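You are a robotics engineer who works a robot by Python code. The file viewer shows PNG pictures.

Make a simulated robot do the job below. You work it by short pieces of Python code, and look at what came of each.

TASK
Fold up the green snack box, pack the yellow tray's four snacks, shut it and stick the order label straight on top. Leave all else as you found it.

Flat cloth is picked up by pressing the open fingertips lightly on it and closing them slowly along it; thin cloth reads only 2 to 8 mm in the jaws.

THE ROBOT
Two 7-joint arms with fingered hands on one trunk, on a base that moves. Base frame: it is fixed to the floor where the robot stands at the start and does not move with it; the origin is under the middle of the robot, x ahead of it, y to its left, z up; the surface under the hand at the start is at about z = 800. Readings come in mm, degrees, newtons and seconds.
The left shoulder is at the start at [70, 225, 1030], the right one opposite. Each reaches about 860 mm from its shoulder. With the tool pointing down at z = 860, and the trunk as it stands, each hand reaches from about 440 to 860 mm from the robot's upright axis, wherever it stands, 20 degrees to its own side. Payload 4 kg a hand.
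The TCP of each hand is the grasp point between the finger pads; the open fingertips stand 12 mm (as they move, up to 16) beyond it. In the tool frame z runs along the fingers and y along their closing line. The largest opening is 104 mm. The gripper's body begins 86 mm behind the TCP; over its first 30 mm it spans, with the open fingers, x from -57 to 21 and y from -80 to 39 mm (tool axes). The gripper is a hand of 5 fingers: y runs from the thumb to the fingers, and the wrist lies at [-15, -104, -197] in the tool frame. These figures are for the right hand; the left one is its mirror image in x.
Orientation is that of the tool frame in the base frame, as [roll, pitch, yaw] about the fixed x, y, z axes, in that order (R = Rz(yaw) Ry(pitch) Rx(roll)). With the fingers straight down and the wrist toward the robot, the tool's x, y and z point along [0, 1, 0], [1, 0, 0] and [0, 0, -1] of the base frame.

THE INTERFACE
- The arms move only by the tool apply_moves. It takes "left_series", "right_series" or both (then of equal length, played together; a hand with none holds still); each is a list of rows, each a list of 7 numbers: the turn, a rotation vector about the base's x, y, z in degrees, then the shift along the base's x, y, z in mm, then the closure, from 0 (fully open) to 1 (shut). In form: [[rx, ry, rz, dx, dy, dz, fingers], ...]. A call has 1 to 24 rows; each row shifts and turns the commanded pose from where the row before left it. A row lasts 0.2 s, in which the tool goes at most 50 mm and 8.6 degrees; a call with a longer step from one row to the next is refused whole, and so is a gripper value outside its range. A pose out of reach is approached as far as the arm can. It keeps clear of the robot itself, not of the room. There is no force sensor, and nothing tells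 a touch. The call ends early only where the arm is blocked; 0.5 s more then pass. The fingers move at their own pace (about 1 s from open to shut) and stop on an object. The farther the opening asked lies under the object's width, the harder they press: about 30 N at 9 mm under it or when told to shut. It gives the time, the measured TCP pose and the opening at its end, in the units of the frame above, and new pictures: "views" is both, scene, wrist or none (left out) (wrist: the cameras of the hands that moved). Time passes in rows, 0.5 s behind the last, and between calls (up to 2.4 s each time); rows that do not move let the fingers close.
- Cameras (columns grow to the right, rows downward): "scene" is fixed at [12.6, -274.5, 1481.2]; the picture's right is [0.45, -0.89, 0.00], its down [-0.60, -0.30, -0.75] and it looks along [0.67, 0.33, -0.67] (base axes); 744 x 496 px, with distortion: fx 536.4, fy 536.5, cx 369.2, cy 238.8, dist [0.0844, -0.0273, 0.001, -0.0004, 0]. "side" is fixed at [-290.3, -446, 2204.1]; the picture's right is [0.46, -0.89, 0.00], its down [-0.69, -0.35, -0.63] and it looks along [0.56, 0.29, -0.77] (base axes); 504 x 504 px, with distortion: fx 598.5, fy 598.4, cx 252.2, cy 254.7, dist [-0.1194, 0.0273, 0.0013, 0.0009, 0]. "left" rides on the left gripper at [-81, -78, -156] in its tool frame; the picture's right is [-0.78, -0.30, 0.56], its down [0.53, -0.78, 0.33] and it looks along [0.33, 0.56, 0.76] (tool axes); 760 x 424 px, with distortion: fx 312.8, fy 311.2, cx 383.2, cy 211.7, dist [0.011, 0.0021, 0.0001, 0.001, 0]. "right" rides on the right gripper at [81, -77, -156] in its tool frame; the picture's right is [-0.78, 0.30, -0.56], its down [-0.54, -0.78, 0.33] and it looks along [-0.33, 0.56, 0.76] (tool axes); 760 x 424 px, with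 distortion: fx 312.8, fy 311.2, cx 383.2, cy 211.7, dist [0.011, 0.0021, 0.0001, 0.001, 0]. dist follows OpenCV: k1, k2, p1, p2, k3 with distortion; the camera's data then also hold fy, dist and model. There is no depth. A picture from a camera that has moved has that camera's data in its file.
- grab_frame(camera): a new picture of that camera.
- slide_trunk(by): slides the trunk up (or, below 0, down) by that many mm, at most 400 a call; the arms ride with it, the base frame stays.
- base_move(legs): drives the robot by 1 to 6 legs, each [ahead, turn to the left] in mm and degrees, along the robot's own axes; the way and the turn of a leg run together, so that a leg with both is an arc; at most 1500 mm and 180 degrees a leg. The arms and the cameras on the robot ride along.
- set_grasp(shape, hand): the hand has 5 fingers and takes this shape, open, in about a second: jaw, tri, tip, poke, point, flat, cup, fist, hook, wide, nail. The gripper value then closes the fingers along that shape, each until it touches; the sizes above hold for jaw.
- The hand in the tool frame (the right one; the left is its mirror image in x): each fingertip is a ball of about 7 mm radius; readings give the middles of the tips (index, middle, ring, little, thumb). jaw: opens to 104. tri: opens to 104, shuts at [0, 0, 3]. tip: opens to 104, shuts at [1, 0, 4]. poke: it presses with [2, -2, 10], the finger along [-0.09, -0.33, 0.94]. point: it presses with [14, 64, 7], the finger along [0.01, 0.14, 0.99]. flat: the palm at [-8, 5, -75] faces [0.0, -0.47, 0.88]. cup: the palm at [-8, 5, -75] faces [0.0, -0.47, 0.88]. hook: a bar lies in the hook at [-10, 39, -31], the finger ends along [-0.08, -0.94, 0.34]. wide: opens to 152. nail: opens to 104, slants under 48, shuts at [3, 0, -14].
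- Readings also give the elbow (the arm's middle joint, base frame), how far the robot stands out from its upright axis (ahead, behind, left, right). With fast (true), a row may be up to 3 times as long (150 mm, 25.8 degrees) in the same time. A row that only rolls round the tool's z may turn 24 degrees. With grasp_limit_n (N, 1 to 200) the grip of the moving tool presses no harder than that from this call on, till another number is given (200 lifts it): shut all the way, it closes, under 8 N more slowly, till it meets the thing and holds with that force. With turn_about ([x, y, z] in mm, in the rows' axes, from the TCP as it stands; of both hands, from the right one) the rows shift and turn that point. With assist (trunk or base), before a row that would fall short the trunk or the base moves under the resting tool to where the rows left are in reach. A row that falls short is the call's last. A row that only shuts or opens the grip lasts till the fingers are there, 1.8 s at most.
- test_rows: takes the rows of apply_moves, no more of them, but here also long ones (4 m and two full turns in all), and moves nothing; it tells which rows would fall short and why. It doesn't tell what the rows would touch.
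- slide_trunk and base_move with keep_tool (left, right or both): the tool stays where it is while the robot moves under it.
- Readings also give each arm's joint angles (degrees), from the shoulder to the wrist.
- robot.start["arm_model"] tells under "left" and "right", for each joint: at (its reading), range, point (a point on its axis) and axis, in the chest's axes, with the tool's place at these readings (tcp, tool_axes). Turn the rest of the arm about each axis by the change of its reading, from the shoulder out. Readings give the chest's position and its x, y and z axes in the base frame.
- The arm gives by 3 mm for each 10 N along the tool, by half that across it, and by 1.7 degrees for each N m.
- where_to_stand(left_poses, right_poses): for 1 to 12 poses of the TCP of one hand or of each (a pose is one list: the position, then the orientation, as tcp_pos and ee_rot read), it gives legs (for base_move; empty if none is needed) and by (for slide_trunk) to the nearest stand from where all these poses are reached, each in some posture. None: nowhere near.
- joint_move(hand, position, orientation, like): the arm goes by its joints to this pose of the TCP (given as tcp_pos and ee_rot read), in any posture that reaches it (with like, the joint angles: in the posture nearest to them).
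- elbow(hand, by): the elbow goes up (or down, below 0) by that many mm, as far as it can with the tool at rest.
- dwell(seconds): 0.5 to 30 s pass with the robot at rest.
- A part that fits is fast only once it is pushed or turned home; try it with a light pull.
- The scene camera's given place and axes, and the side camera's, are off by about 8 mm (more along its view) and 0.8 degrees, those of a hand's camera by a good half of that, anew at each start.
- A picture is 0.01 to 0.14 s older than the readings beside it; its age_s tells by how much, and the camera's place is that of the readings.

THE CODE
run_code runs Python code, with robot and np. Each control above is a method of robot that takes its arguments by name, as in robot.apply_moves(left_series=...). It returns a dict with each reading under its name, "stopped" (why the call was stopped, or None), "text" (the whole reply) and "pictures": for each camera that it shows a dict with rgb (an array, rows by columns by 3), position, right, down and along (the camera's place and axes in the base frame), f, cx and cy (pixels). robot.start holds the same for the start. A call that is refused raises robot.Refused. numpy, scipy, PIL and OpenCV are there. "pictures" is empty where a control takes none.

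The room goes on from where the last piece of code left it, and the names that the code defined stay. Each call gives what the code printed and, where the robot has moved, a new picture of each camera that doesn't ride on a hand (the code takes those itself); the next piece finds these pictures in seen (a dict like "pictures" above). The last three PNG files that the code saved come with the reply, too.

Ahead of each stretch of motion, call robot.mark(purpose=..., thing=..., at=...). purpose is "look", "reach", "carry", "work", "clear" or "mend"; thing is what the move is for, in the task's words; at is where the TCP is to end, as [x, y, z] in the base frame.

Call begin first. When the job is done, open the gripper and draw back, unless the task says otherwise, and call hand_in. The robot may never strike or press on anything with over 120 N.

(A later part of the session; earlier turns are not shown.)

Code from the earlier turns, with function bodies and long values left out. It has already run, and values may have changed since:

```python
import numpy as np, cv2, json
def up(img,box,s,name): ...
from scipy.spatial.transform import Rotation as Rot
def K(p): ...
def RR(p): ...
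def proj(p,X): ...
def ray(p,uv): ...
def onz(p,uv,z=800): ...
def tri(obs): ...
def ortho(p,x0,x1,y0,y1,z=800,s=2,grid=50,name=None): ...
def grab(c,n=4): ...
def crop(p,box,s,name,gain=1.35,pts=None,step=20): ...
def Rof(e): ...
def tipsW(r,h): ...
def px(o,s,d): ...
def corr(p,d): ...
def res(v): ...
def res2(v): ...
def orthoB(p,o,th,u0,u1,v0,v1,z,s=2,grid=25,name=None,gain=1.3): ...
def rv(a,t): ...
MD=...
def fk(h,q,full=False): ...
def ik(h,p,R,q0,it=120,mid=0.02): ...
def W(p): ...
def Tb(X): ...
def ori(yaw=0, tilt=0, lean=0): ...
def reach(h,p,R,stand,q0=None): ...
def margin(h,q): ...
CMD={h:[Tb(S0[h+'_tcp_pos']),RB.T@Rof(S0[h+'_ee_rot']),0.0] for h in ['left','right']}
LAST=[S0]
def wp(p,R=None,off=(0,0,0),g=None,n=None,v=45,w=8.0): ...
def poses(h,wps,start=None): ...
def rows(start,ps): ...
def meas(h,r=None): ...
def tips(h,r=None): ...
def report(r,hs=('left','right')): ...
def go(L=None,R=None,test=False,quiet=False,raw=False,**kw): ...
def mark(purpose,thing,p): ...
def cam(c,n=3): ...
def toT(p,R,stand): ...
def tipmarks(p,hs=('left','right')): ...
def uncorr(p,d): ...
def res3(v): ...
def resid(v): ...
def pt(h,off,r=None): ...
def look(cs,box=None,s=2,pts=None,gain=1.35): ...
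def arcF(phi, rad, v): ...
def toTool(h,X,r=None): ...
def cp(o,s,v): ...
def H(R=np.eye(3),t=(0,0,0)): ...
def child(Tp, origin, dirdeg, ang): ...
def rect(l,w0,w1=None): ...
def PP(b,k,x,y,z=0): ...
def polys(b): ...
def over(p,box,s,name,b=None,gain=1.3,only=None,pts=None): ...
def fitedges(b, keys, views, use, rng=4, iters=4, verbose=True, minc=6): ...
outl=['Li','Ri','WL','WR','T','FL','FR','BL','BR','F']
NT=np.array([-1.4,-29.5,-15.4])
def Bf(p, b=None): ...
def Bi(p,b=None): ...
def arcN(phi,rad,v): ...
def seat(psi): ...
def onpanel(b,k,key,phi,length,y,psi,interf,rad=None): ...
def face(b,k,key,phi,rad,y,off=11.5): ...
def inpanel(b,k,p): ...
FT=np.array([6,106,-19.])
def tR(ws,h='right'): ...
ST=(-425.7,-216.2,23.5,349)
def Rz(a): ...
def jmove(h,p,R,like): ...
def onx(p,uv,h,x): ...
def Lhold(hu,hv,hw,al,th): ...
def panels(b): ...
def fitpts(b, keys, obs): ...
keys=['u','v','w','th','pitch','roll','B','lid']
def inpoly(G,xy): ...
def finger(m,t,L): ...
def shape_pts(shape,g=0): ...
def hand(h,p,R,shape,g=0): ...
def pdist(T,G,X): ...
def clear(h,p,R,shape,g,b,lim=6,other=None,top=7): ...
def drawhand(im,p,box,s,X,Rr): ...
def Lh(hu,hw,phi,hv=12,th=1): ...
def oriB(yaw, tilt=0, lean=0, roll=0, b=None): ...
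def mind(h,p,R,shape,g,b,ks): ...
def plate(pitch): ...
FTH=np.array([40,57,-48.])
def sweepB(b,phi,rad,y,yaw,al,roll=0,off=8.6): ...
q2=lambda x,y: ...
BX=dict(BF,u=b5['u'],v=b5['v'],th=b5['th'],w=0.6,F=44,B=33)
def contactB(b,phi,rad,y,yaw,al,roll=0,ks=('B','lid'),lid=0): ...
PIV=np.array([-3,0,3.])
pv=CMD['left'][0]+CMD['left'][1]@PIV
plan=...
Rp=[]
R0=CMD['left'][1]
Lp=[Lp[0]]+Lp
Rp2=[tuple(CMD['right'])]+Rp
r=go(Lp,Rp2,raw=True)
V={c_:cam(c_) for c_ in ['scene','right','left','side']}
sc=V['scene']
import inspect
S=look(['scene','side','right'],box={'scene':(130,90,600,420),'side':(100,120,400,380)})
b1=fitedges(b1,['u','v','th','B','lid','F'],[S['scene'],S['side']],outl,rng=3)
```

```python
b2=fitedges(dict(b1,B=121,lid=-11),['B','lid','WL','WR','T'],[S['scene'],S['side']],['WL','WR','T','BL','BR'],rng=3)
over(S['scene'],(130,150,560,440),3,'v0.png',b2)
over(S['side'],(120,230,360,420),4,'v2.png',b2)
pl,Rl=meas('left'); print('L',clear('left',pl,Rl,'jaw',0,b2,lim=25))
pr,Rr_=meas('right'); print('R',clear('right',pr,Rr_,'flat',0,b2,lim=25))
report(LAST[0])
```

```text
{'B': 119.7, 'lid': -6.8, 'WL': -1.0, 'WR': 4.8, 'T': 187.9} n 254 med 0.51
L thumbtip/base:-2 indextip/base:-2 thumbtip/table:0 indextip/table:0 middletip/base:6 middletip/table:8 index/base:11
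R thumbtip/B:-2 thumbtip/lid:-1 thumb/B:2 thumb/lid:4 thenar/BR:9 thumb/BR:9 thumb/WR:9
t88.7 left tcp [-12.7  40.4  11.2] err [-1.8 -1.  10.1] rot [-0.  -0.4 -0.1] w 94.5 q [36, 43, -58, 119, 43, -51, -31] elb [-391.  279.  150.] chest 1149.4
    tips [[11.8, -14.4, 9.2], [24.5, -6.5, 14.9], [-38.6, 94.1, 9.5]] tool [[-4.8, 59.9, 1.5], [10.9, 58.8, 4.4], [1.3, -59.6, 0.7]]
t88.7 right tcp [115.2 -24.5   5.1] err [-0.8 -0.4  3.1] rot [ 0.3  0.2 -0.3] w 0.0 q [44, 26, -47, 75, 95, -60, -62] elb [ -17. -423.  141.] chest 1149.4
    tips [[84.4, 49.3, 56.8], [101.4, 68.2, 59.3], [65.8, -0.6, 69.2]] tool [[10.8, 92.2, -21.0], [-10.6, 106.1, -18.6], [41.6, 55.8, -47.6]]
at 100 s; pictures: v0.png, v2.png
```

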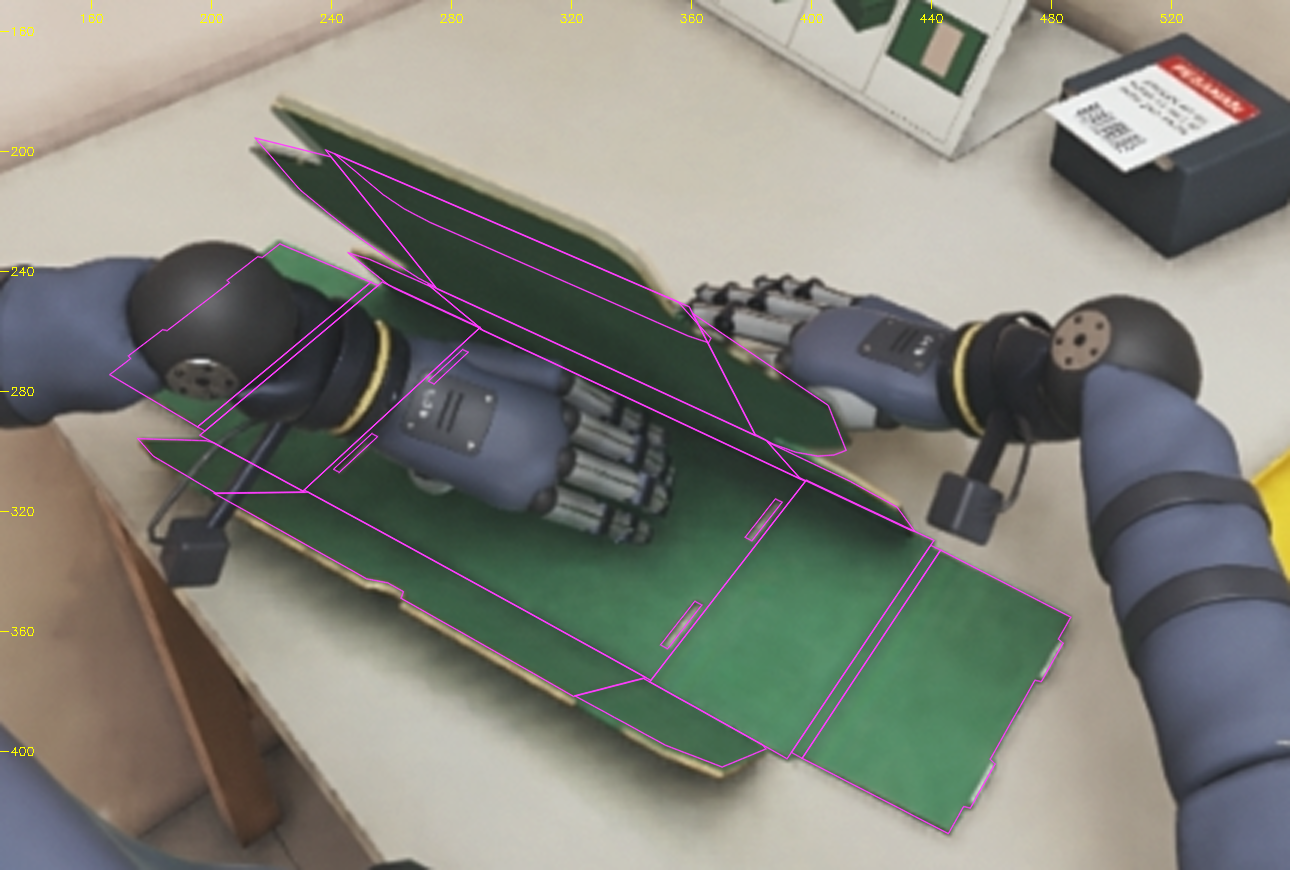

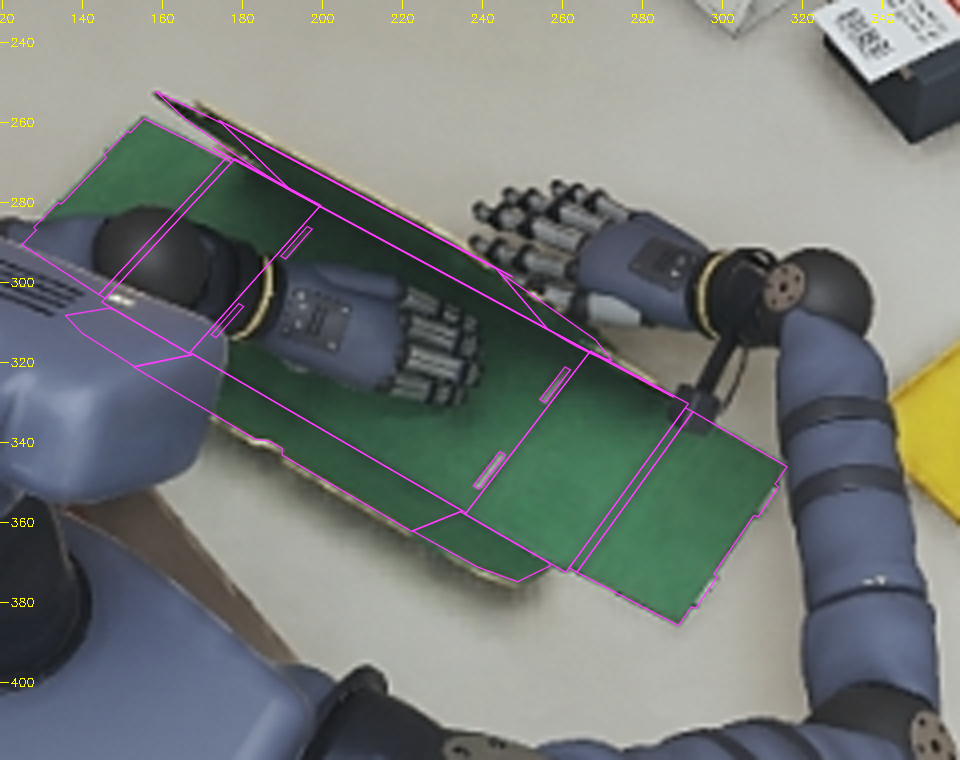

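```python
BX.update(u=0.9,v=50.5,th=17.1,F=44.4)
print({h:[ (np.round(j).tolist()) for j in MD[h]['range']] for h in MD})
def chk(h,seq,shape,g,bs,q0,other=None,lim=8):
    q=np.array(q0,float)
    for (p,R),b in zip(seq,bs):
        q,ep,er,_=reach(h,p,R,ST,q)
        print(Bi(p).round(0),'q',q.round(0).astype(int).tolist(),round(float(ep),1),round(float(er),1),clear(h,p,R,shape,g,b,lim=lim,other=other))
pL2=Bf((0,238,3)); RL2=oriB(-25,1.5)
oL=hand('left',pL2,RL2,'jaw',0)
print('L tips',[Bi(pL2+RL2@np.array(t)).round(0) for t in [(-6,59,3),(11,59,4),(28,60,0),(0,-60,2)]])
seq=[];bs=[]
for phi,rad,y,ld in [(46,115,10,0),(60,115,10,0),(80,115,10,7),(100,115,10,14),(120,112,10,19),(135,105,10,15),(150,90,10,8),(160,72,10,0)]:
    bb=dict(BX,B=phi,lid=ld); R=oriB(88,20); T,G=panels(bb); k='lid' if rad>78.5 else 'B'; n=T[k][:3,2]
    p=PP(bb,k,rad-78.5*(k=='lid'),y,-40)-R@FTH
    for i in range(8): p=p+n*mind('right',p,R,'flat',0,bb,('B','lid'))[0]
    seq.append((p,R)); bs.append(bb)
chk('right',seq,'flat',0,bs,LAST[0]['right_joint angles'],oL)
chk('left',[(pL2,RL2)]*2,'jaw',0,[dict(BX,B=120,lid=19),dict(BX,B=160)],LAST[0]['left_joint angles'],lim=25)
```

```text
Traceback (most recent call last):
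  File "code71", line 2, in <module>
    print({h:[ (np.round(j).tolist()) for j in MD[h]['range']] for h in MD})
                                               ~~~~~^^^^^^^^^
KeyError: 'range'
at 100 s; pictures: none, as the robot has not moved
```

```python
print({k:np.round(v,1).tolist() for k,v in MD['right'].items() if k not in('point','axis')})
def chk(h,seq,shape,g,bs,q0,other=None,lim=8):
    q=np.array(q0,float)
    for i,((p,R),b) in enumerate(zip(seq,bs)):
        q,ep,er,_=reach(h,p,R,ST,q)
        print(Bi(p).round(0),'q',q.round(0).astype(int).tolist(),round(float(ep),1),round(float(er),1),clear(h,p,R,shape,g[i] if np.ndim(g) else g,b,lim=lim,other=other))
pL2=Bf((0,238,3)); RL2=oriB(-25,1.5)
oL=hand('left',pL2,RL2,'jaw',0)
print('L tips',[Bi(pL2+RL2@np.array(t)).round(0) for t in [(-6,59,3),(11,59,4),(28,60,0),(0,-60,2)]])
seq=[];bs=[]
for phi,rad,y,ld in [(46,115,10,0),(60,115,10,0),(80,115,10,7),(100,115,10,14),(120,112,10,19),(135,105,10,15),(150,90,10,8),(160,72,10,0)]:
    bb=dict(BX,B=phi,lid=ld); R=oriB(88,20); T,G=panels(bb); k='lid' if rad>78.5 else 'B'; n=T[k][:3,2]
    p=PP(bb,k,rad-78.5*(k=='lid'),y,-40)-R@FTH
    for i in range(8): p=p+n*mind('right',p,R,'flat',0,bb,('B','lid'))[0]
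    seq.append((p,R)); bs.append(bb)
chk('right',seq,'flat',0,bs,LAST[0]['right_joint angles'],oL)
chk('left',[(pL2,RL2)]*2,'jaw',0,[dict(BX,B=120,lid=19),dict(BX,B=160)],LAST[0]['left_joint angles'],lim=25)
```

```text
{'at': [85.2, 51.9, -52.7, 102.0, -113.4, 96.8, -139.6], 'rg': [[-66.0, 170.0], [-23.0, 147.0], [-147.0, 147.0], [2.0, 144.0], [-164.0, 164.0], [-115.0, 115.0], [-172.0, 172.0]], 'pt': [[69.8, -155.0, 0.1], [69.8, -225.0, 0.1], [130.6, -302.9, -5.0], [286.1, -475.0, -5.7], [353.7, -424.5, 50.2], [465.9, -288.9, 166.1], [499.0, -288.9, 122.2]], 'ax': [[0.0, -1.0, 0.0], [-0.1, 0.0, -1.0], [0.6, -0.8, -0.1], [-0.4, -0.4, 0.8], [0.5, 0.6, 0.6], [-0.5, 0.8, -0.4], [0.6, 0.0, -0.8]], 'tcp': [570.4, -273.9, -31.1], 'R': [[-0.0, 1.0, 0.0], [1.0, 0.0, -0.0], [-0.0, 0.0, -1.0]]}
L tips [array([ 51., 208.,   2.]), array([ 58., 223.,   1.]), array([ 66., 238.,   5.]), array([-54., 263.,  -1.])]
[212. -29.   4.] q [66, -1, -46, 18, 100, -65, -87] 20.6 0.3 flange/WR:-28 wrist/WR:-27 flange/lid:0 camera/WR:1 palm/lid:4 palm/WR:4
[183. -29.  31.] q [64, 4, -48, 32, 98, -65, -77] 0.1 0.0 wrist/WR:-23 flange/WR:-20 thumbtip/lid:0 camera/WR:0 thumb/lid:3 thenar/lid:4 palm/lid:4
[143. -29.  50.] q [58, 12, -50, 56, 95, -61, -62] 0.0 0.0 camera/WR:-9 thumbtip/lid:0 thumb/lid:4
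[ 98. -29.  52.] q [53, 18, -52, 72, 91, -58, -52] 0.1 0.0 camera/WR:-14 thumbtip/lid:0 thumb/lid:4
[ 58. -29.  35.] q [48, 22, -54, 82, 88, -55, -47] 0.0 0.0 thumbtip/lid:0 camera/WR:0 thumb/lid:3
[ 42. -29.  14.] q [46, 22, -55, 84, 86, -53, -47] 0.0 0.0 thumbtip/lid:0 thumb/lid:2 thenar/lid:8
[ 41. -29. -11.] q [44, 22, -55, 81, 87, -51, -51] 0.0 0.0 thumbtip/lid:0 thumb/lid:1 thumb/B:4 thumbtip/B:5 thenar/B:6 thenar/lid:6 indextip/B:7
[ 51. -29. -30.] q [43, 20, -55, 76, 89, -51, -56] 0.0 0.0 thumbtip/B:0 thumb/B:1 thumbtip/lid:1 indextip/B:4 thumb/lid:4 thenar/B:6
[ -0. 238.   3.] q [28, 63, -39, 104, 68, -50, -3] 0.0 0.0 indextip/Li:-8 thumbtip/table:-8 middletip/Li:-7 thumbtip/Li:-7 middletip/table:-7 indextip/table:-6 ringtip/Li:-5
[ -0. 238.   3.] q [28, 63, -39, 104, 68, -50, -3] 0.0 0.0 indextip/Li:-8 thumbtip/table:-8 middletip/Li:-7 thumbtip/Li:-7 middletip/table:-7 indextip/table:-6 ringtip/Li:-5
at 100 s; pictures: none, as the robot has not moved
```

```python
def pushB(phi,rad,y,ld,yaw,al,roll=0,b=None):
    bb=dict(b or BX,B=phi,lid=ld); R=oriB(yaw,al,roll=roll); T,G=panels(bb); k='lid' if rad>78.5 else 'B'; n=T[k][:3,2]
    p=PP(bb,k,rad-78.5*(k=='lid'),y,-40)-R@FTH
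    for i in range(8): p=p+n*mind('right',p,R,'flat',0,bb,('B','lid'))[0]
    return (p,R),bb
for yaw,al in [(102,20),(106,25),(100,30)]:
    print(yaw,al)
    o=[pushB(*a,yaw,al) for a in [(46,70,-50,-5),(60,75,-40,-5),(80,95,-10,0),(100,110,15,10),(120,112,25,17),(135,105,25,15),(150,90,20,8),(160,72,15,0),(165,70,15,-8)]]
    chk('right',[a for a,_ in o],'flat',0,[b for _,b in o],LAST[0]['right_joint angles'],oL)
```

```text
102 20
[180. -78. -20.] q [65, 3, -49, 18, 103, -78, -99] 24.6 0.7 flange/WR:-12 thumbtip/B:0 thumbtip/lid:4 thumb/B:5 thumb/lid:6 palm/lid:7 palm/WR:7
[171. -68.  -4.] q [66, 2, -50, 18, 105, -78, -97] 13.6 0.3 thumbtip/B:0 thumbtip/lid:1 thumb/B:7 thumb/lid:7
[152. -38.  28.] q [67, 2, -51, 24, 104, -77, -90] 0.0 0.0 camera/WR:-13 thumbtip/lid:0
[110. -13.  48.] q [61, 9, -53, 50, 102, -71, -74] 0.1 0.0 thumbtip/lid:0 camera/WR:1
[67. -3. 35.] q [55, 13, -55, 64, 99, -66, -66] 0.0 0.0 thumbtip/lid:0 thumb/lid:6 indextip/lid:8
[50. -3. 14.] q [52, 14, -56, 67, 98, -64, -66] 0.0 0.0 thumbtip/lid:0 indextip/lid:3 thumb/lid:5 indextip/B:6
[ 49.  -8. -11.] q [50, 14, -56, 65, 98, -63, -70] 0.0 0.0 thumbtip/lid:0 indextip/B:1 indextip/lid:3 thumb/lid:3 thumbtip/B:4 thumb/B:4 index/B:8
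[ 60. -13. -29.] q [50, 12, -55, 59, 99, -64, -75] 0.0 0.0 indextip/B:0 thumbtip/B:1 thumbtip/lid:1 thumb/B:4 middletip/B:6 index/B:7
[ 59. -13. -34.] q [50, 12, -55, 58, 99, -63, -75] 0.0 0.0 indextip/B:0 thumbtip/B:2 middletip/B:4 thumb/B:4 thumbtip/lid:4 index/B:6
106 25
[180. -69. -23.] q [63, 3, -47, 18, 106, -81, -102] 41.4 1.4 thumbtip/B:0 flange/WR:4 thumbtip/lid:5 thumb/B:8 thumb/lid:8
[171. -59.  -7.] q [65, 2, -49, 18, 108, -81, -101] 30.4 1.0 thumbtip/B:0 thumbtip/lid:1
[152. -29.  25.] q [67, -1, -50, 18, 109, -80, -97] 11.2 0.3 camera/WR:-7 thumbtip/lid:0
[110.  -4.  45.] q [62, 5, -52, 40, 107, -75, -84] 0.0 0.0 thumbtip/lid:0
[68.  6. 32.] q [55, 10, -54, 56, 105, -69, -76] 0.0 0.0 thumbtip/lid:0 thumb/lid:6
[51.  6. 11.] q [52, 11, -54, 60, 104, -67, -76] 0.0 0.0 thumbtip/lid:0 thumb/lid:4 indextip/lid:5
[ 49.   1. -14.] q [50, 10, -54, 57, 104, -67, -80] 0.0 0.0 thumbtip/lid:0 thumb/B:2 thumb/lid:2 indextip/B:3 thumbtip/B:3 indextip/lid:3
[ 60.  -4. -33.] q [51, 8, -54, 50, 105, -68, -85] 0.0 0.0 thumbtip/B:0 thumbtip/lid:1 thumb/B:2 indextip/B:2 thenar/B:7 index/B:7 middletip/B:8
[ 59.  -4. -39.] q [50, 8, -54, 49, 105, -68, -86] 0.1 0.0 thumbtip/B:0 thumb/B:1 indextip/B:1 thumbtip/lid:2 thenar/B:4 middletip/B:5 index/B:6
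100 30
[177. -68. -26.] q [61, 3, -43, 18, 109, -78, -103] 30.4 0.9 thumbtip/B:0 thumbtip/lid:5 thumb/B:7
[168. -58.  -9.] q [62, 3, -45, 18, 110, -78, -101] 18.6 0.5 thumbtip/B:0 thumbtip/lid:1
[149. -28.  23.] q [64, 1, -45, 20, 110, -77, -97] 0.1 0.0 thumbtip/lid:0 camera/WR:1
[107.  -3.  42.] q [56, 8, -48, 49, 107, -68, -80] 0.0 0.0 camera/WR:-14 thumbtip/lid:0 thumb/lid:7
[64.  7. 30.] q [50, 12, -50, 63, 104, -63, -74] 0.0 0.0 thumbtip/lid:0 camera/WR:0 thumb/lid:3
[47.  7.  9.] q [46, 13, -51, 65, 104, -61, -74] 0.0 0.0 thumbtip/lid:0 thumb/lid:1 thenar/lid:5 thenar/B:6 camera/WR:6 thumb/B:8
[ 46.   2. -16.] q [45, 12, -50, 62, 104, -61, -78] 0.0 0.0 thumbtip/lid:0 thumb/lid:0 thumbtip/B:1 thumb/B:1 thenar/B:4 thenar/lid:5
[ 57.  -3. -34.] q [45, 11, -49, 56, 105, -63, -84] 0.0 0.0 thumb/B:0 thumbtip/B:1 thenar/B:2 thumbtip/lid:2 thumb/lid:7
[ 56.  -3. -40.] q [45, 10, -49, 55, 106, -63, -85] 0.1 0.0 thenar/B:0 thumb/B:0 thumbtip/B:1 thumbtip/lid:3 thenar/base:5 indextip/B:8 thenar/table:8
at 100 s; pictures: none, as the robot has not moved
```

```python
o=[pushB(*a,89,20) for a in [(112,70,-66,-3),(100,70,-65,-3),(88,70,-63,-3),(76,70,-60,-3),(66,71,-57,-3),(57,72,-54,-3),(50,73,-51,-3),(45,74,-50,-3)]]
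chk('right',[a for a,_ in o],'flat',0,[b for _,b in o],LAST[0]['right_joint angles'])
ws=[wp(p,R,n=1) for (p,R),_ in o]
tR(ws)
mark('work','back wall of the green snack box',o[-1][0][0])
r=go(R=ws)
```

```text
[ 101. -104.    6.] q [47, 24, -47, 71, 96, -62, -64] 0.0 0.0 thumbtip/B:0 thumbtip/lid:3 thumb/B:5 thumb/lid:7
[ 116. -103.    8.] q [49, 22, -47, 66, 96, -63, -67] 0.0 0.0 thumbtip/B:0 thumbtip/lid:3 thumb/B:5 thumb/lid:7
[ 130. -101.    6.] q [51, 20, -46, 60, 97, -64, -69] 0.0 0.0 thumbtip/B:0 thumbtip/lid:4 thumb/B:5 thumb/lid:6
[144. -98.   2.] q [53, 17, -46, 54, 98, -65, -73] 0.0 0.0 thumbtip/B:0 thumb/B:4 thumbtip/lid:4 thumb/lid:6
[156. -95.  -3.] q [54, 15, -46, 48, 98, -66, -76] 0.0 0.0 thumbtip/B:0 thumb/B:4 thumbtip/lid:4 thumb/lid:5 thenar/lid:6 flange/WR:6 thenar/WR:6
[165. -92.  -9.] q [56, 13, -46, 42, 99, -67, -79] 0.0 0.0 flange/WR:-4 thumbtip/B:0 palm/WR:2 thumb/B:3 thumbtip/lid:3 thenar/lid:4 thumb/lid:4
[172. -89. -14.] q [58, 10, -45, 36, 99, -67, -83] 0.0 0.0 flange/WR:-11 palm/WR:-4 thumbtip/B:0 thenar/lid:2 thumb/B:3 thumbtip/lid:3 palm/lid:3
[177. -88. -19.] q [59, 8, -45, 31, 100, -67, -86] 0.0 0.0 flange/WR:-14 palm/WR:-8 palm/lid:0 thumbtip/B:1 thenar/lid:2 thenar/WR:2 thumb/B:3
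every row is in reach
t104.9 right tcp [196.   18.6 -18.4] err [0.3 0.  0.7] rot [-0.  -0.3  0.1] w 0.0 q [59, 8, -44, 32, 98, -68, -86] elb [   7. -310.  191.] chest 1149.4
    tips [[163.2, 91.9, 32.7], [179.9, 111.2, 35.3], [150.3, 46.4, 45.3]] tool [[10.8, 92.2, -21.0], [-10.6, 106.1, -18.6], [35.8, 58.9, -46.6]]
at 105 s; pictures: scene, side
```

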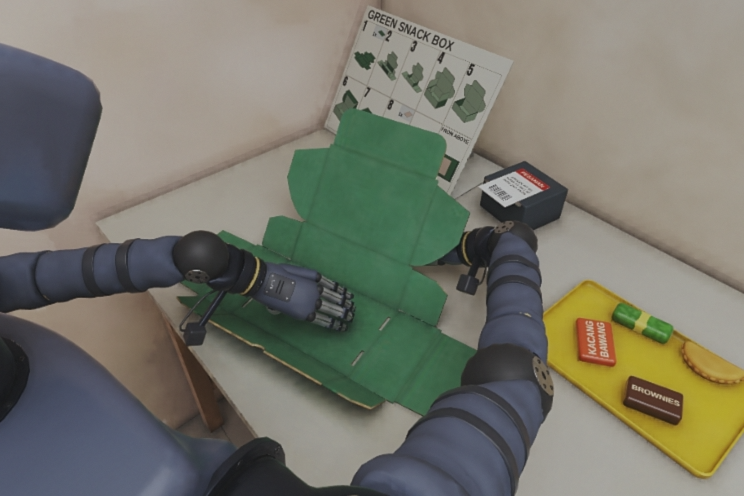

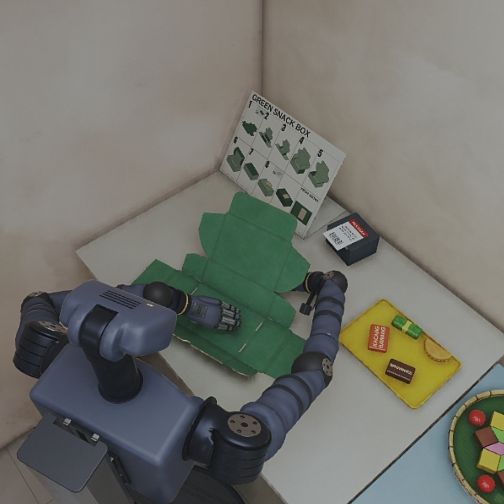

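```python
S={c:cam(c) for c in ['scene','side','right']}
for B0,l0 in ((48,0),(55,-5),(60,-5)):
    b1=fitedges(dict(BX,B=B0,lid=l0),['u','v','th','B','lid','F'],[S['scene'],S['side']],outl,rng=6)
b1=fitedges(b1,['u','v','th','B','lid','F','WR','WL','T','BR','BL'],[S['scene'],S['side']],outl,rng=3)
over(S['scene'],(160,90,560,440),3,'v0.png',b1)
over(S['right'],(0,0,760,424),2,'v1.png',b1,gain=1.1)
pr,Rr_=meas('right'); print('R',clear('right',pr,Rr_,'flat',0,b1,lim=25))
```

```text
{'u': -0.4, 'v': 49.9, 'th': 16.9, 'B': 50.6, 'lid': 4.2, 'F': 45.5} n 549 med 0.29
{'u': -0.5, 'v': 49.8, 'th': 16.9, 'B': 50.4, 'lid': 4.4, 'F': 45.5} n 552 med 0.31
{'u': -0.3, 'v': 49.7, 'th': 16.9, 'B': 51.0, 'lid': 3.7, 'F': 45.4} n 551 med 0.29
{'u': 0.5, 'v': 49.0, 'th': 16.9, 'B': 52.1, 'lid': 3.0, 'F': 45.0, 'WR': 1.1, 'WL': -0.4, 'T': -0.6, 'BR': 4.8, 'BL': 1.1} n 531 med 0.28
R flange/WR:1 thumbtip/B:10 thumbtip/lid:11 thumb/B:13 thumb/lid:13 palm/WR:13 thenar/B:14
at 111 s; pictures: v0.png, v1.png
```

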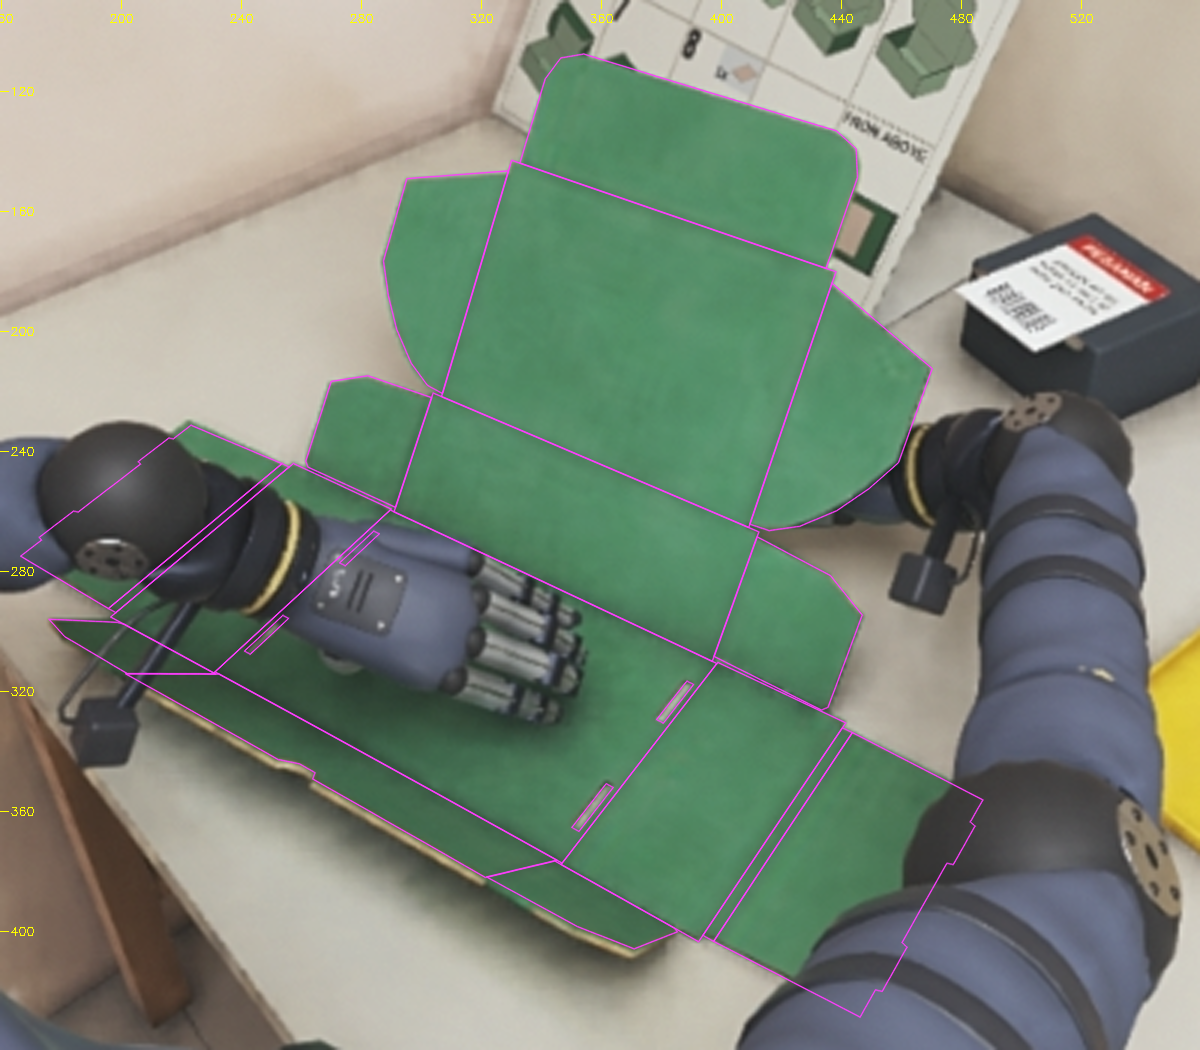

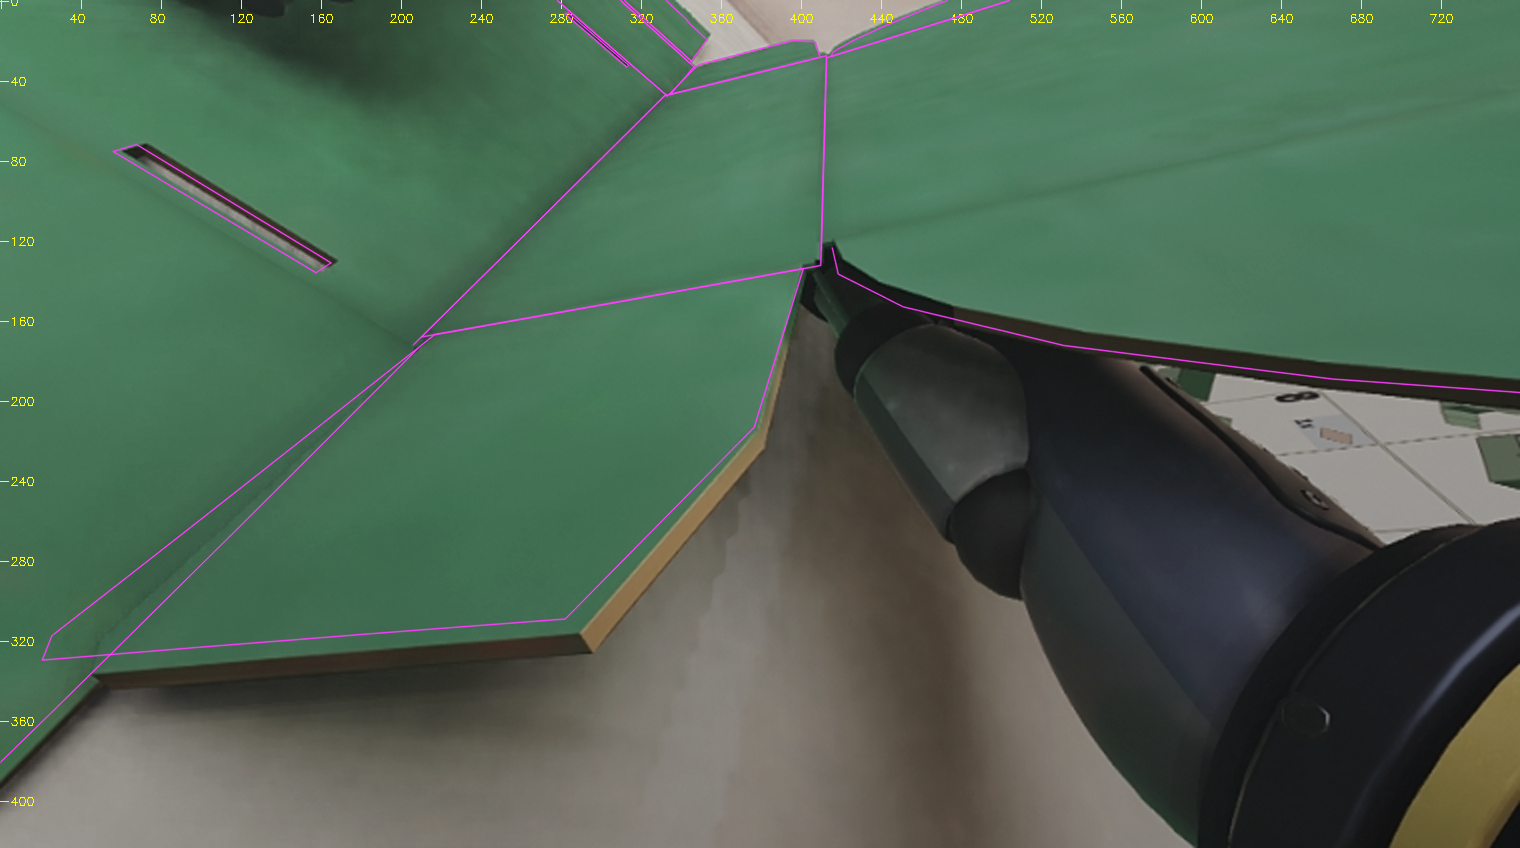

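```python
BX.update(u=0.3,v=49.6,th=16.9,F=45,B=51,lid=4)
pL2=Bf((0,238,-0.5)); RL2=oriB(-25,1.5)
p0,R0,_=CMD['left']
wl=[wp(p0+[0,0,22],n=1),wp(Bf((0,225,32)),RL2,n=9),wp(Bf((0,238,16)),n=1),wp(pL2,n=2)]
pl=poses('left',wl)
chk('left',[(p,R) for p,R,g in pl],'jaw',0,[BX]*len(pl),LAST[0]['left_joint angles'],lim=15)
oL=hand('left',pL2,RL2,'jaw',0)
o=[pushB(*a,92,20) for a in [(58,80,-50,2),(68,92,-48,4),(78,104,-46,8),(88,114,-45,13),(98,118,-44,17),(108,118,-40,20),(118,116,-25,22),(127,110,-8,20),(135,100,5,15),(143,86,10,7),(150,74,10,2),(157,72,10,2),(163,70,10,0),(168,70,10,-5)]]
chk('right',[a for a,_ in o],'flat',0,[b for _,b in o],LAST[0]['right_joint angles'],oL)
for _,b in o[-5:]: print(b['B'],'lid tip',Bi(PP(b,'lid',149.5,0)).round(0),'tuck tip',Bi(PP(b,'T',71,0)).round(0),'F tip',Bi(PP(b,'F',77,0)).round(0))
```

```text
[-13.  -5.  23.] q [38, 43, -58, 120, 45, -52, -31] 0.0 0.0 indextip/base:9 thumbtip/base:10 indextip/table:12 thumbtip/table:12
[-12.  21.  24.] q [36, 46, -55, 120, 47, -52, -27] 0.0 0.0 thumbtip/base:9 indextip/base:12 thumbtip/table:12 indextip/table:15
[-10.  46.  25.] q [35, 49, -52, 120, 49, -52, -23] 0.0 0.0 thumbtip/base:9 thumbtip/table:11 indextip/base:15
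[-9. 72. 26.] q [34, 52, -50, 119, 51, -52, -19] 0.0 0.0 thumbtip/L:9 thumbtip/base:10 thumbtip/table:12
[-7. 97. 27.] q [33, 54, -48, 118, 53, -52, -15] 0.0 0.0 thumbtip/L:10 thumbtip/table:12
[ -6. 123.  28.] q [32, 57, -45, 117, 56, -52, -11] 0.0 0.0 thumbtip/L:11 thumbtip/table:13
[ -4. 148.  29.] q [32, 59, -43, 115, 58, -52, -8] 0.0 0.0 thumbtip/L:12 thumbtip/Ls:14 thumbtip/table:14
[ -3. 174.  30.] q [31, 61, -42, 113, 61, -52, -5] 0.0 0.0 thumbtip/Li:14 thumbtip/Ls:15
[ -1. 199.  31.] q [31, 62, -40, 110, 64, -53, -2] 0.0 0.0 
[ -0. 225.  32.] q [31, 64, -39, 107, 67, -54, 0] 0.0 0.0 
[  0. 238.  16.] q [29, 64, -39, 105, 68, -51, -3] 0.0 0.0 thumbtip/Li:3 middletip/Li:4 indextip/Li:5 thumbtip/table:5 indextip/Ls:6 middletip/table:6 indextip/table:7
[  0. 238.   8.] q [29, 64, -39, 104, 68, -50, -3] 0.1 0.0 thumbtip/Li:-6 middletip/Li:-4 indextip/Li:-3 thumbtip/table:-3 indextip/Ls:-2 middletip/table:-2 indextip/table:-1
[  0. 238.  -0.] q [28, 63, -40, 103, 68, -49, -4] 0.1 0.0 thumbtip/table:-12 middletip/table:-10 indextip/table:-9 thumbtip/Li:-8 ringtip/Li:-8 middletip/Li:-7 indextip/Li:-6
[170. -86.  -1.] q [59, 10, -45, 36, 99, -70, -83] 0.0 0.0 thumbtip/B:0 thumbtip/lid:0 flange/WR:2 thumb/lid:4 thumb/B:5 thenar/lid:8
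[163. -84.  19.] q [58, 12, -45, 44, 98, -70, -77] 0.0 0.0 thumbtip/lid:0 thumb/lid:5 thumbtip/B:7
[148. -82.  38.] q [56, 16, -46, 53, 97, -69, -71] 0.1 0.0 thumbtip/lid:0 thumb/lid:6
[126. -81.  52.] q [54, 19, -46, 64, 96, -68, -64] 0.0 0.0 thumbtip/lid:0 thumb/lid:6
[101. -80.  55.] q [51, 22, -47, 72, 95, -66, -59] 0.0 0.0 thumbtip/lid:0 thumb/lid:6
[ 78. -76.  49.] q [49, 24, -47, 78, 93, -64, -56] 0.0 0.0 thumbtip/lid:0 thumb/lid:5
[ 59. -61.  38.] q [46, 23, -49, 81, 91, -62, -54] 0.0 0.0 thumbtip/lid:0 thumb/lid:4
[ 50. -44.  25.] q [45, 22, -50, 81, 89, -60, -53] 0.0 0.0 thumbtip/lid:0 thumb/lid:3
[ 49. -31.  12.] q [45, 20, -51, 79, 88, -58, -54] 0.0 0.0 thumbtip/lid:0 thumb/lid:3
[ 54. -26.  -4.] q [45, 18, -51, 76, 88, -58, -57] 0.0 0.0 thumbtip/lid:0 thumb/B:3 thumb/lid:3 thumbtip/B:4
[ 59. -26. -18.] q [44, 17, -51, 72, 89, -57, -60] 0.0 0.0 thumbtip/B:0 thumbtip/lid:0 thumb/B:3 thumb/lid:5 indextip/B:7
[ 56. -26. -26.] q [43, 17, -51, 72, 89, -57, -61] 0.1 0.0 thumbtip/B:0 thumbtip/lid:1 thumb/B:2 indextip/B:4 thumb/lid:6 thenar/B:8
[ 54. -26. -34.] q [43, 17, -51, 72, 89, -56, -62] 0.1 0.0 thumbtip/B:0 thumb/B:1 indextip/B:1 thumbtip/lid:2 thenar/B:6 middletip/B:6 index/B:6
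[ 52. -26. -38.] q [42, 17, -51, 72, 89, -56, -62] 0.0 0.0 indextip/B:0 thumbtip/B:2 thumb/B:2 middletip/B:3 thumbtip/lid:3 index/B:5 middletip/base:7
143 lid tip [-115.    0.  123.] tuck tip [-177.    0.  159.] F tip [-131.    0.   56.]
150 lid tip [-123.    0.  111.] tuck tip [-186.    0.  144.] F tip [-131.    0.   56.]
157 lid tip [-135.   -0.   86.] tuck tip [-201.   -0.  111.] F tip [-131.    0.   56.]
163 lid tip [-141.    0.   68.] tuck tip [-209.    0.   89.] F tip [-131.    0.   56.]
168 lid tip [-143.    0.   61.] tuck tip [-211.   -0.   82.] F tip [-131.    0.   56.]
at 111 s; pictures: none, as the robot has not moved
```

```python
print([clear('left',pL2+[0,0,12],RL2,'jaw',0,b,lim=15,top=9).count('camera') for _,b in o])
mark('reach','left side flap of the green snack box (hold down)',pL2)
r=go(L=wl)
ws=[wp(p,R,n=1) for (p,R),_ in o]
mark('work','back wall of the green snack box',o[-1][0][0])
r=go(R=ws[:9])
```

```text
[0, 0, 0, 0, 0, 0, 0, 0, 0, 0, 0, 0, 0, 0]
t114.2 left tcp [-69.  277.6  10.4] err [-0.1  0.2 10.9] rot [ 0.1 -0.6  0.2] w 102.7 q [29, 65, -40, 105, 68, -49, -2] elb [-484.  327.  223.] chest 1150.3
    tips [[-12.7, 264.1, 9.8], [-9.8, 280.5, 9.0], [-129.0, 287.1, 7.0]] tool [[-5.6, 57.5, 2.7], [11.1, 58.1, 3.6], [1.2, -60.8, 1.2]]
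t116.5 right tcp [56.6 34.7 13.9] err [0.3 0.2 2.1] rot [0.1 0.4 0.2] w 0.0 q [46, 20, -52, 79, 90, -58, -54] elb [ -20. -392.  136.] chest 1150.2
    tips [[19.4, 106.0, 65.9], [36.5, 126.3, 67.9], [6.6, 56.3, 78.5]] tool [[12.2, 92.6, -21.2], [-10.6, 106.1, -18.6], [40.6, 56.7, -47.7]]
at 117 s; pictures: scene, side
```

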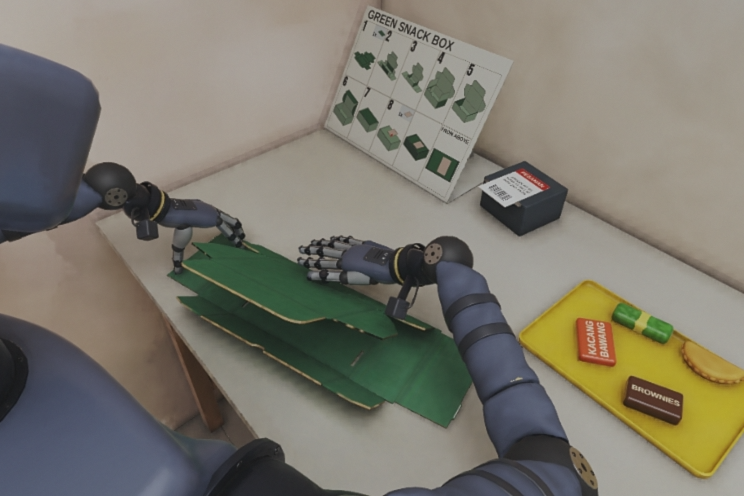

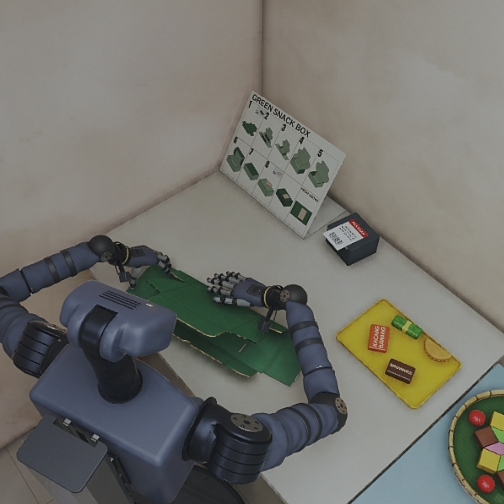

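```python
S={c:cam(c) for c in ['scene','side','right','left']}
for B0,l0 in ((135,15),(138,8),(130,25)):
    b1=fitedges(dict(BX,B=B0,lid=l0),['u','v','th','B','lid','F'],[S['scene'],S['side']],outl,rng=6)
over(S['scene'],(130,170,500,440),3,'v0.png',b1)
over(S['right'],(0,0,760,424),2,'v1.png',b1,gain=1.1)
over(S['left'],(0,0,760,424),2,'v2.png',b1,gain=1.1)
```

```text
{'u': 1.3, 'v': 49.8, 'th': 16.9, 'B': 127.2, 'lid': 31.8, 'F': 44.3} n 604 med 0.76
{'u': 1.5, 'v': 49.8, 'th': 16.8, 'B': 133.0, 'lid': 10.4, 'F': 44.1} n 588 med 0.6
{'u': 1.3, 'v': 49.8, 'th': 16.9, 'B': 127.1, 'lid': 31.8, 'F': 44.3} n 609 med 0.76
at 124 s; pictures: v0.png, v1.png, v2.png
```

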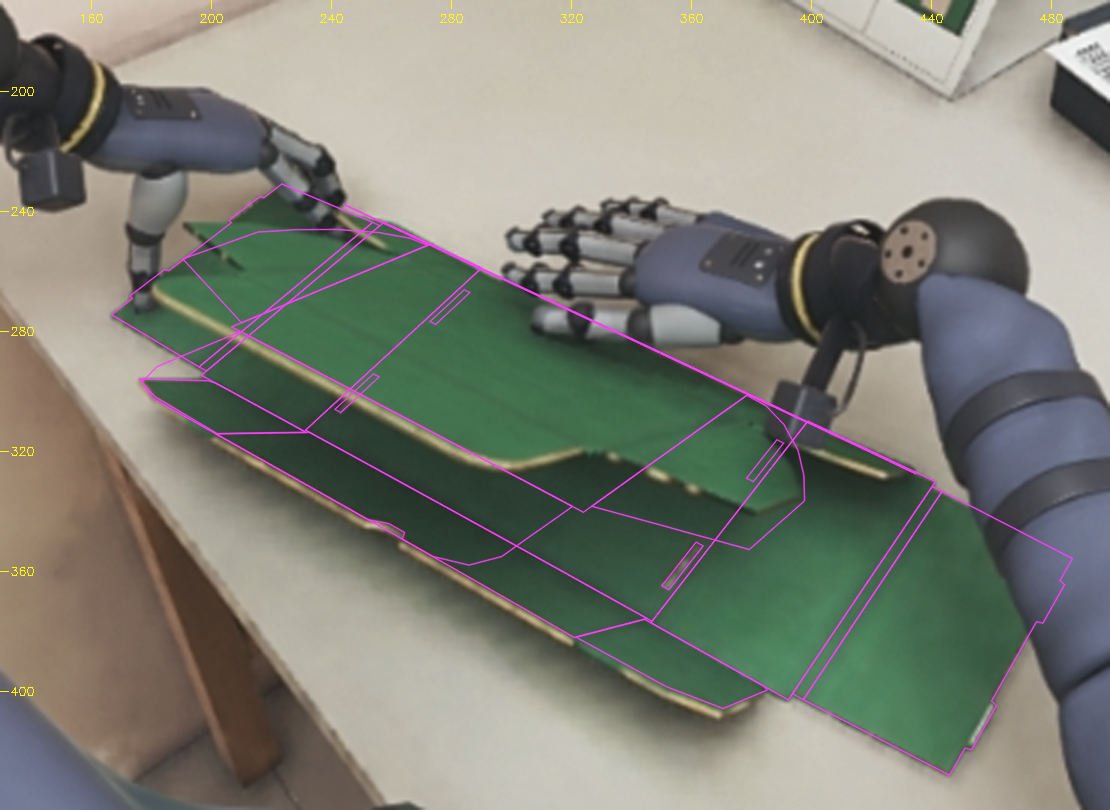

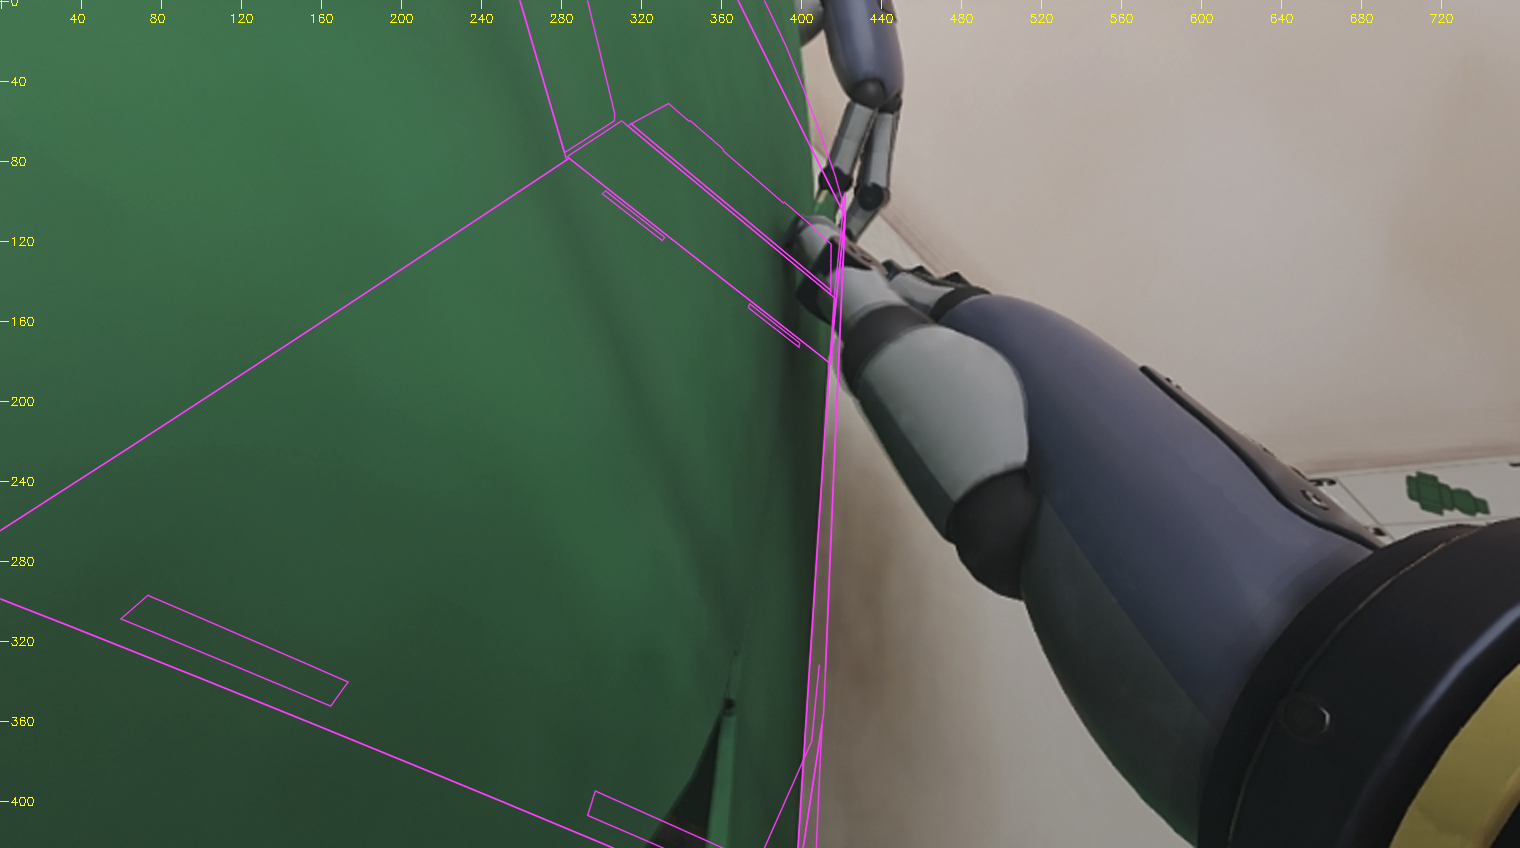

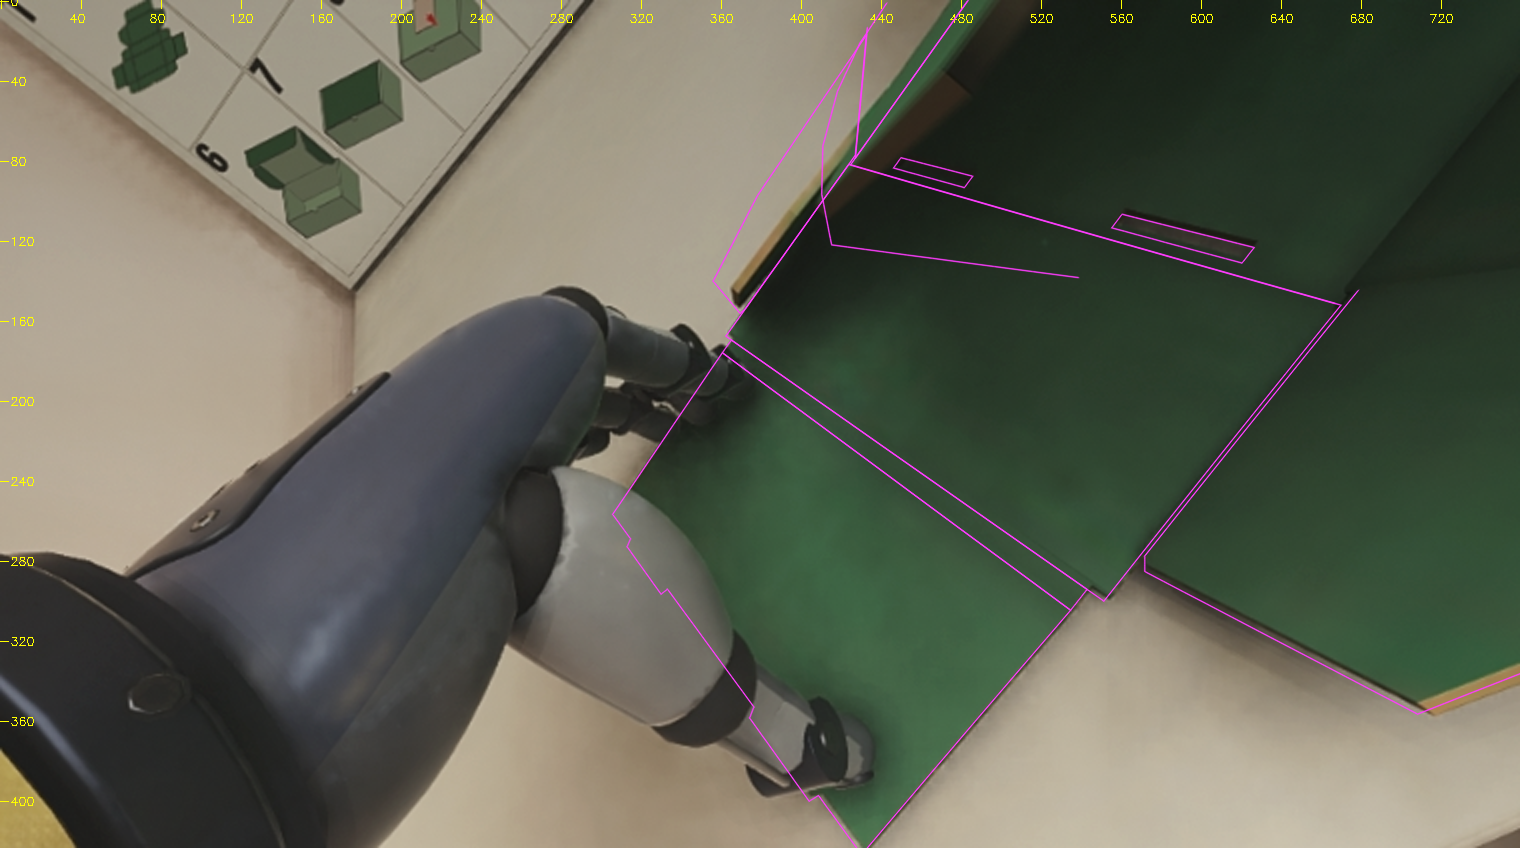

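```python
oo=[pushB(*a,92,20) for a in [(143,86,10,7),(151,74,10,2),(159,71,10,2),(159,71,10,2),(148,71,5,2),(134,71,-8,2),(120,71,-24,2),(106,71,-40,2),(92,71,-52,2),(78,71,-58,2),(66,71,-60,2),(60,71,-60,2)]]
chk('right',[a for a,_ in oo],'flat',0,[b for _,b in oo],LAST[0]['right_joint angles'],oL)
ws=[wp(p,R,n=1) for (p,R),_ in oo]
mark('work','back wall of the green snack box',oo[3][0][0])
r=go(R=ws[:4],views='scene'); Pdeep=r['pictures']
mark('clear','back wall of the green snack box',oo[-1][0][0])
r=go(R=ws[4:])
```

```text
[ 54. -26.  -4.] q [45, 18, -52, 76, 89, -57, -57] 0.0 0.0 thumbtip/lid:0 thumb/B:3 thumb/lid:3 thumbtip/B:4
[ 58. -26. -19.] q [45, 17, -52, 73, 90, -57, -60] 0.0 0.0 thumbtip/B:0 thumbtip/lid:0 thumb/B:3 thumb/lid:5 indextip/B:7
[ 55. -26. -29.] q [44, 17, -52, 72, 90, -56, -61] 0.1 0.0 thumbtip/B:0 thumbtip/lid:1 thumb/B:2 indextip/B:3 thumb/lid:6 thenar/B:7
[ 55. -26. -29.] q [44, 17, -52, 72, 90, -56, -61] 0.0 0.0 thumbtip/B:0 thumbtip/lid:1 thumb/B:2 indextip/B:3 thumb/lid:6 thenar/B:7
[ 63. -31. -17.] q [45, 18, -52, 72, 91, -57, -61] 0.0 0.0 thumbtip/B:0 thumbtip/lid:1 thumb/B:3 thumb/lid:7
[ 77. -44.  -5.] q [47, 18, -50, 71, 92, -59, -62] 0.0 0.0 thumbtip/B:0 thumbtip/lid:2 thumb/B:4 camera/WR:4 thumb/lid:7
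[ 92. -60.   4.] q [48, 19, -49, 68, 94, -62, -64] 0.0 0.0 camera/WR:-2 thumbtip/B:0 thumbtip/lid:2 thumb/B:5 thumb/lid:8
[110. -76.   8.] q [50, 19, -48, 64, 96, -64, -67] 0.0 0.0 thumbtip/B:0 thumbtip/lid:2 thumb/B:6 thumb/lid:8
[127. -88.   8.] q [52, 18, -47, 58, 98, -66, -71] 0.0 0.0 thumbtip/B:0 thumbtip/lid:3 thumb/B:6 thumb/lid:7
[144. -94.   4.] q [54, 16, -47, 51, 99, -68, -76] 0.0 0.0 thumbtip/B:0 thumbtip/lid:3 thumb/B:5 thumb/lid:6
[157. -96.  -3.] q [56, 14, -46, 44, 100, -69, -80] 0.0 0.0 thumbtip/B:0 thumbtip/lid:4 thumb/B:5 thumb/lid:5
[163. -96.  -7.] q [57, 12, -46, 39, 100, -70, -83] 0.0 0.0 thumbtip/B:0 thumb/B:4 thumbtip/lid:4 thumb/lid:5 thenar/WR:8
t125.3 right tcp [ 61.7  42.5 -17.3] err [ 0.8  1.4 11.5] rot [ 1.5  1.5 -0.2] w 0.0 q [44, 17, -51, 72, 92, -57, -62] elb [ -26. -376.  127.] chest 1148.7
    tips [[25.8, 114.1, 37.4], [43.3, 132.9, 39.4], [18.6, 66.8, 55.3]] tool [[12.0, 93.9, -21.0], [-10.6, 106.1, -18.6], [34.2, 61.0, -53.2]]
t128.6 right tcp [186.2   5.6  -8.2] err [ 1.6  0.  -0.8] rot [ 0.1  0.  -0.1] w 0.0 q [57, 11, -44, 38, 98, -70, -83] elb [   7. -328.  184.] chest 1149.0
    tips [[150.5, 77.4, 41.3], [166.2, 97.3, 45.7], [135.2, 27.9, 57.2]] tool [[10.6, 91.7, -19.2], [-10.6, 106.1, -18.6], [41.1, 57.7, -48.5]]
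at 129 s; pictures: scene, side
```

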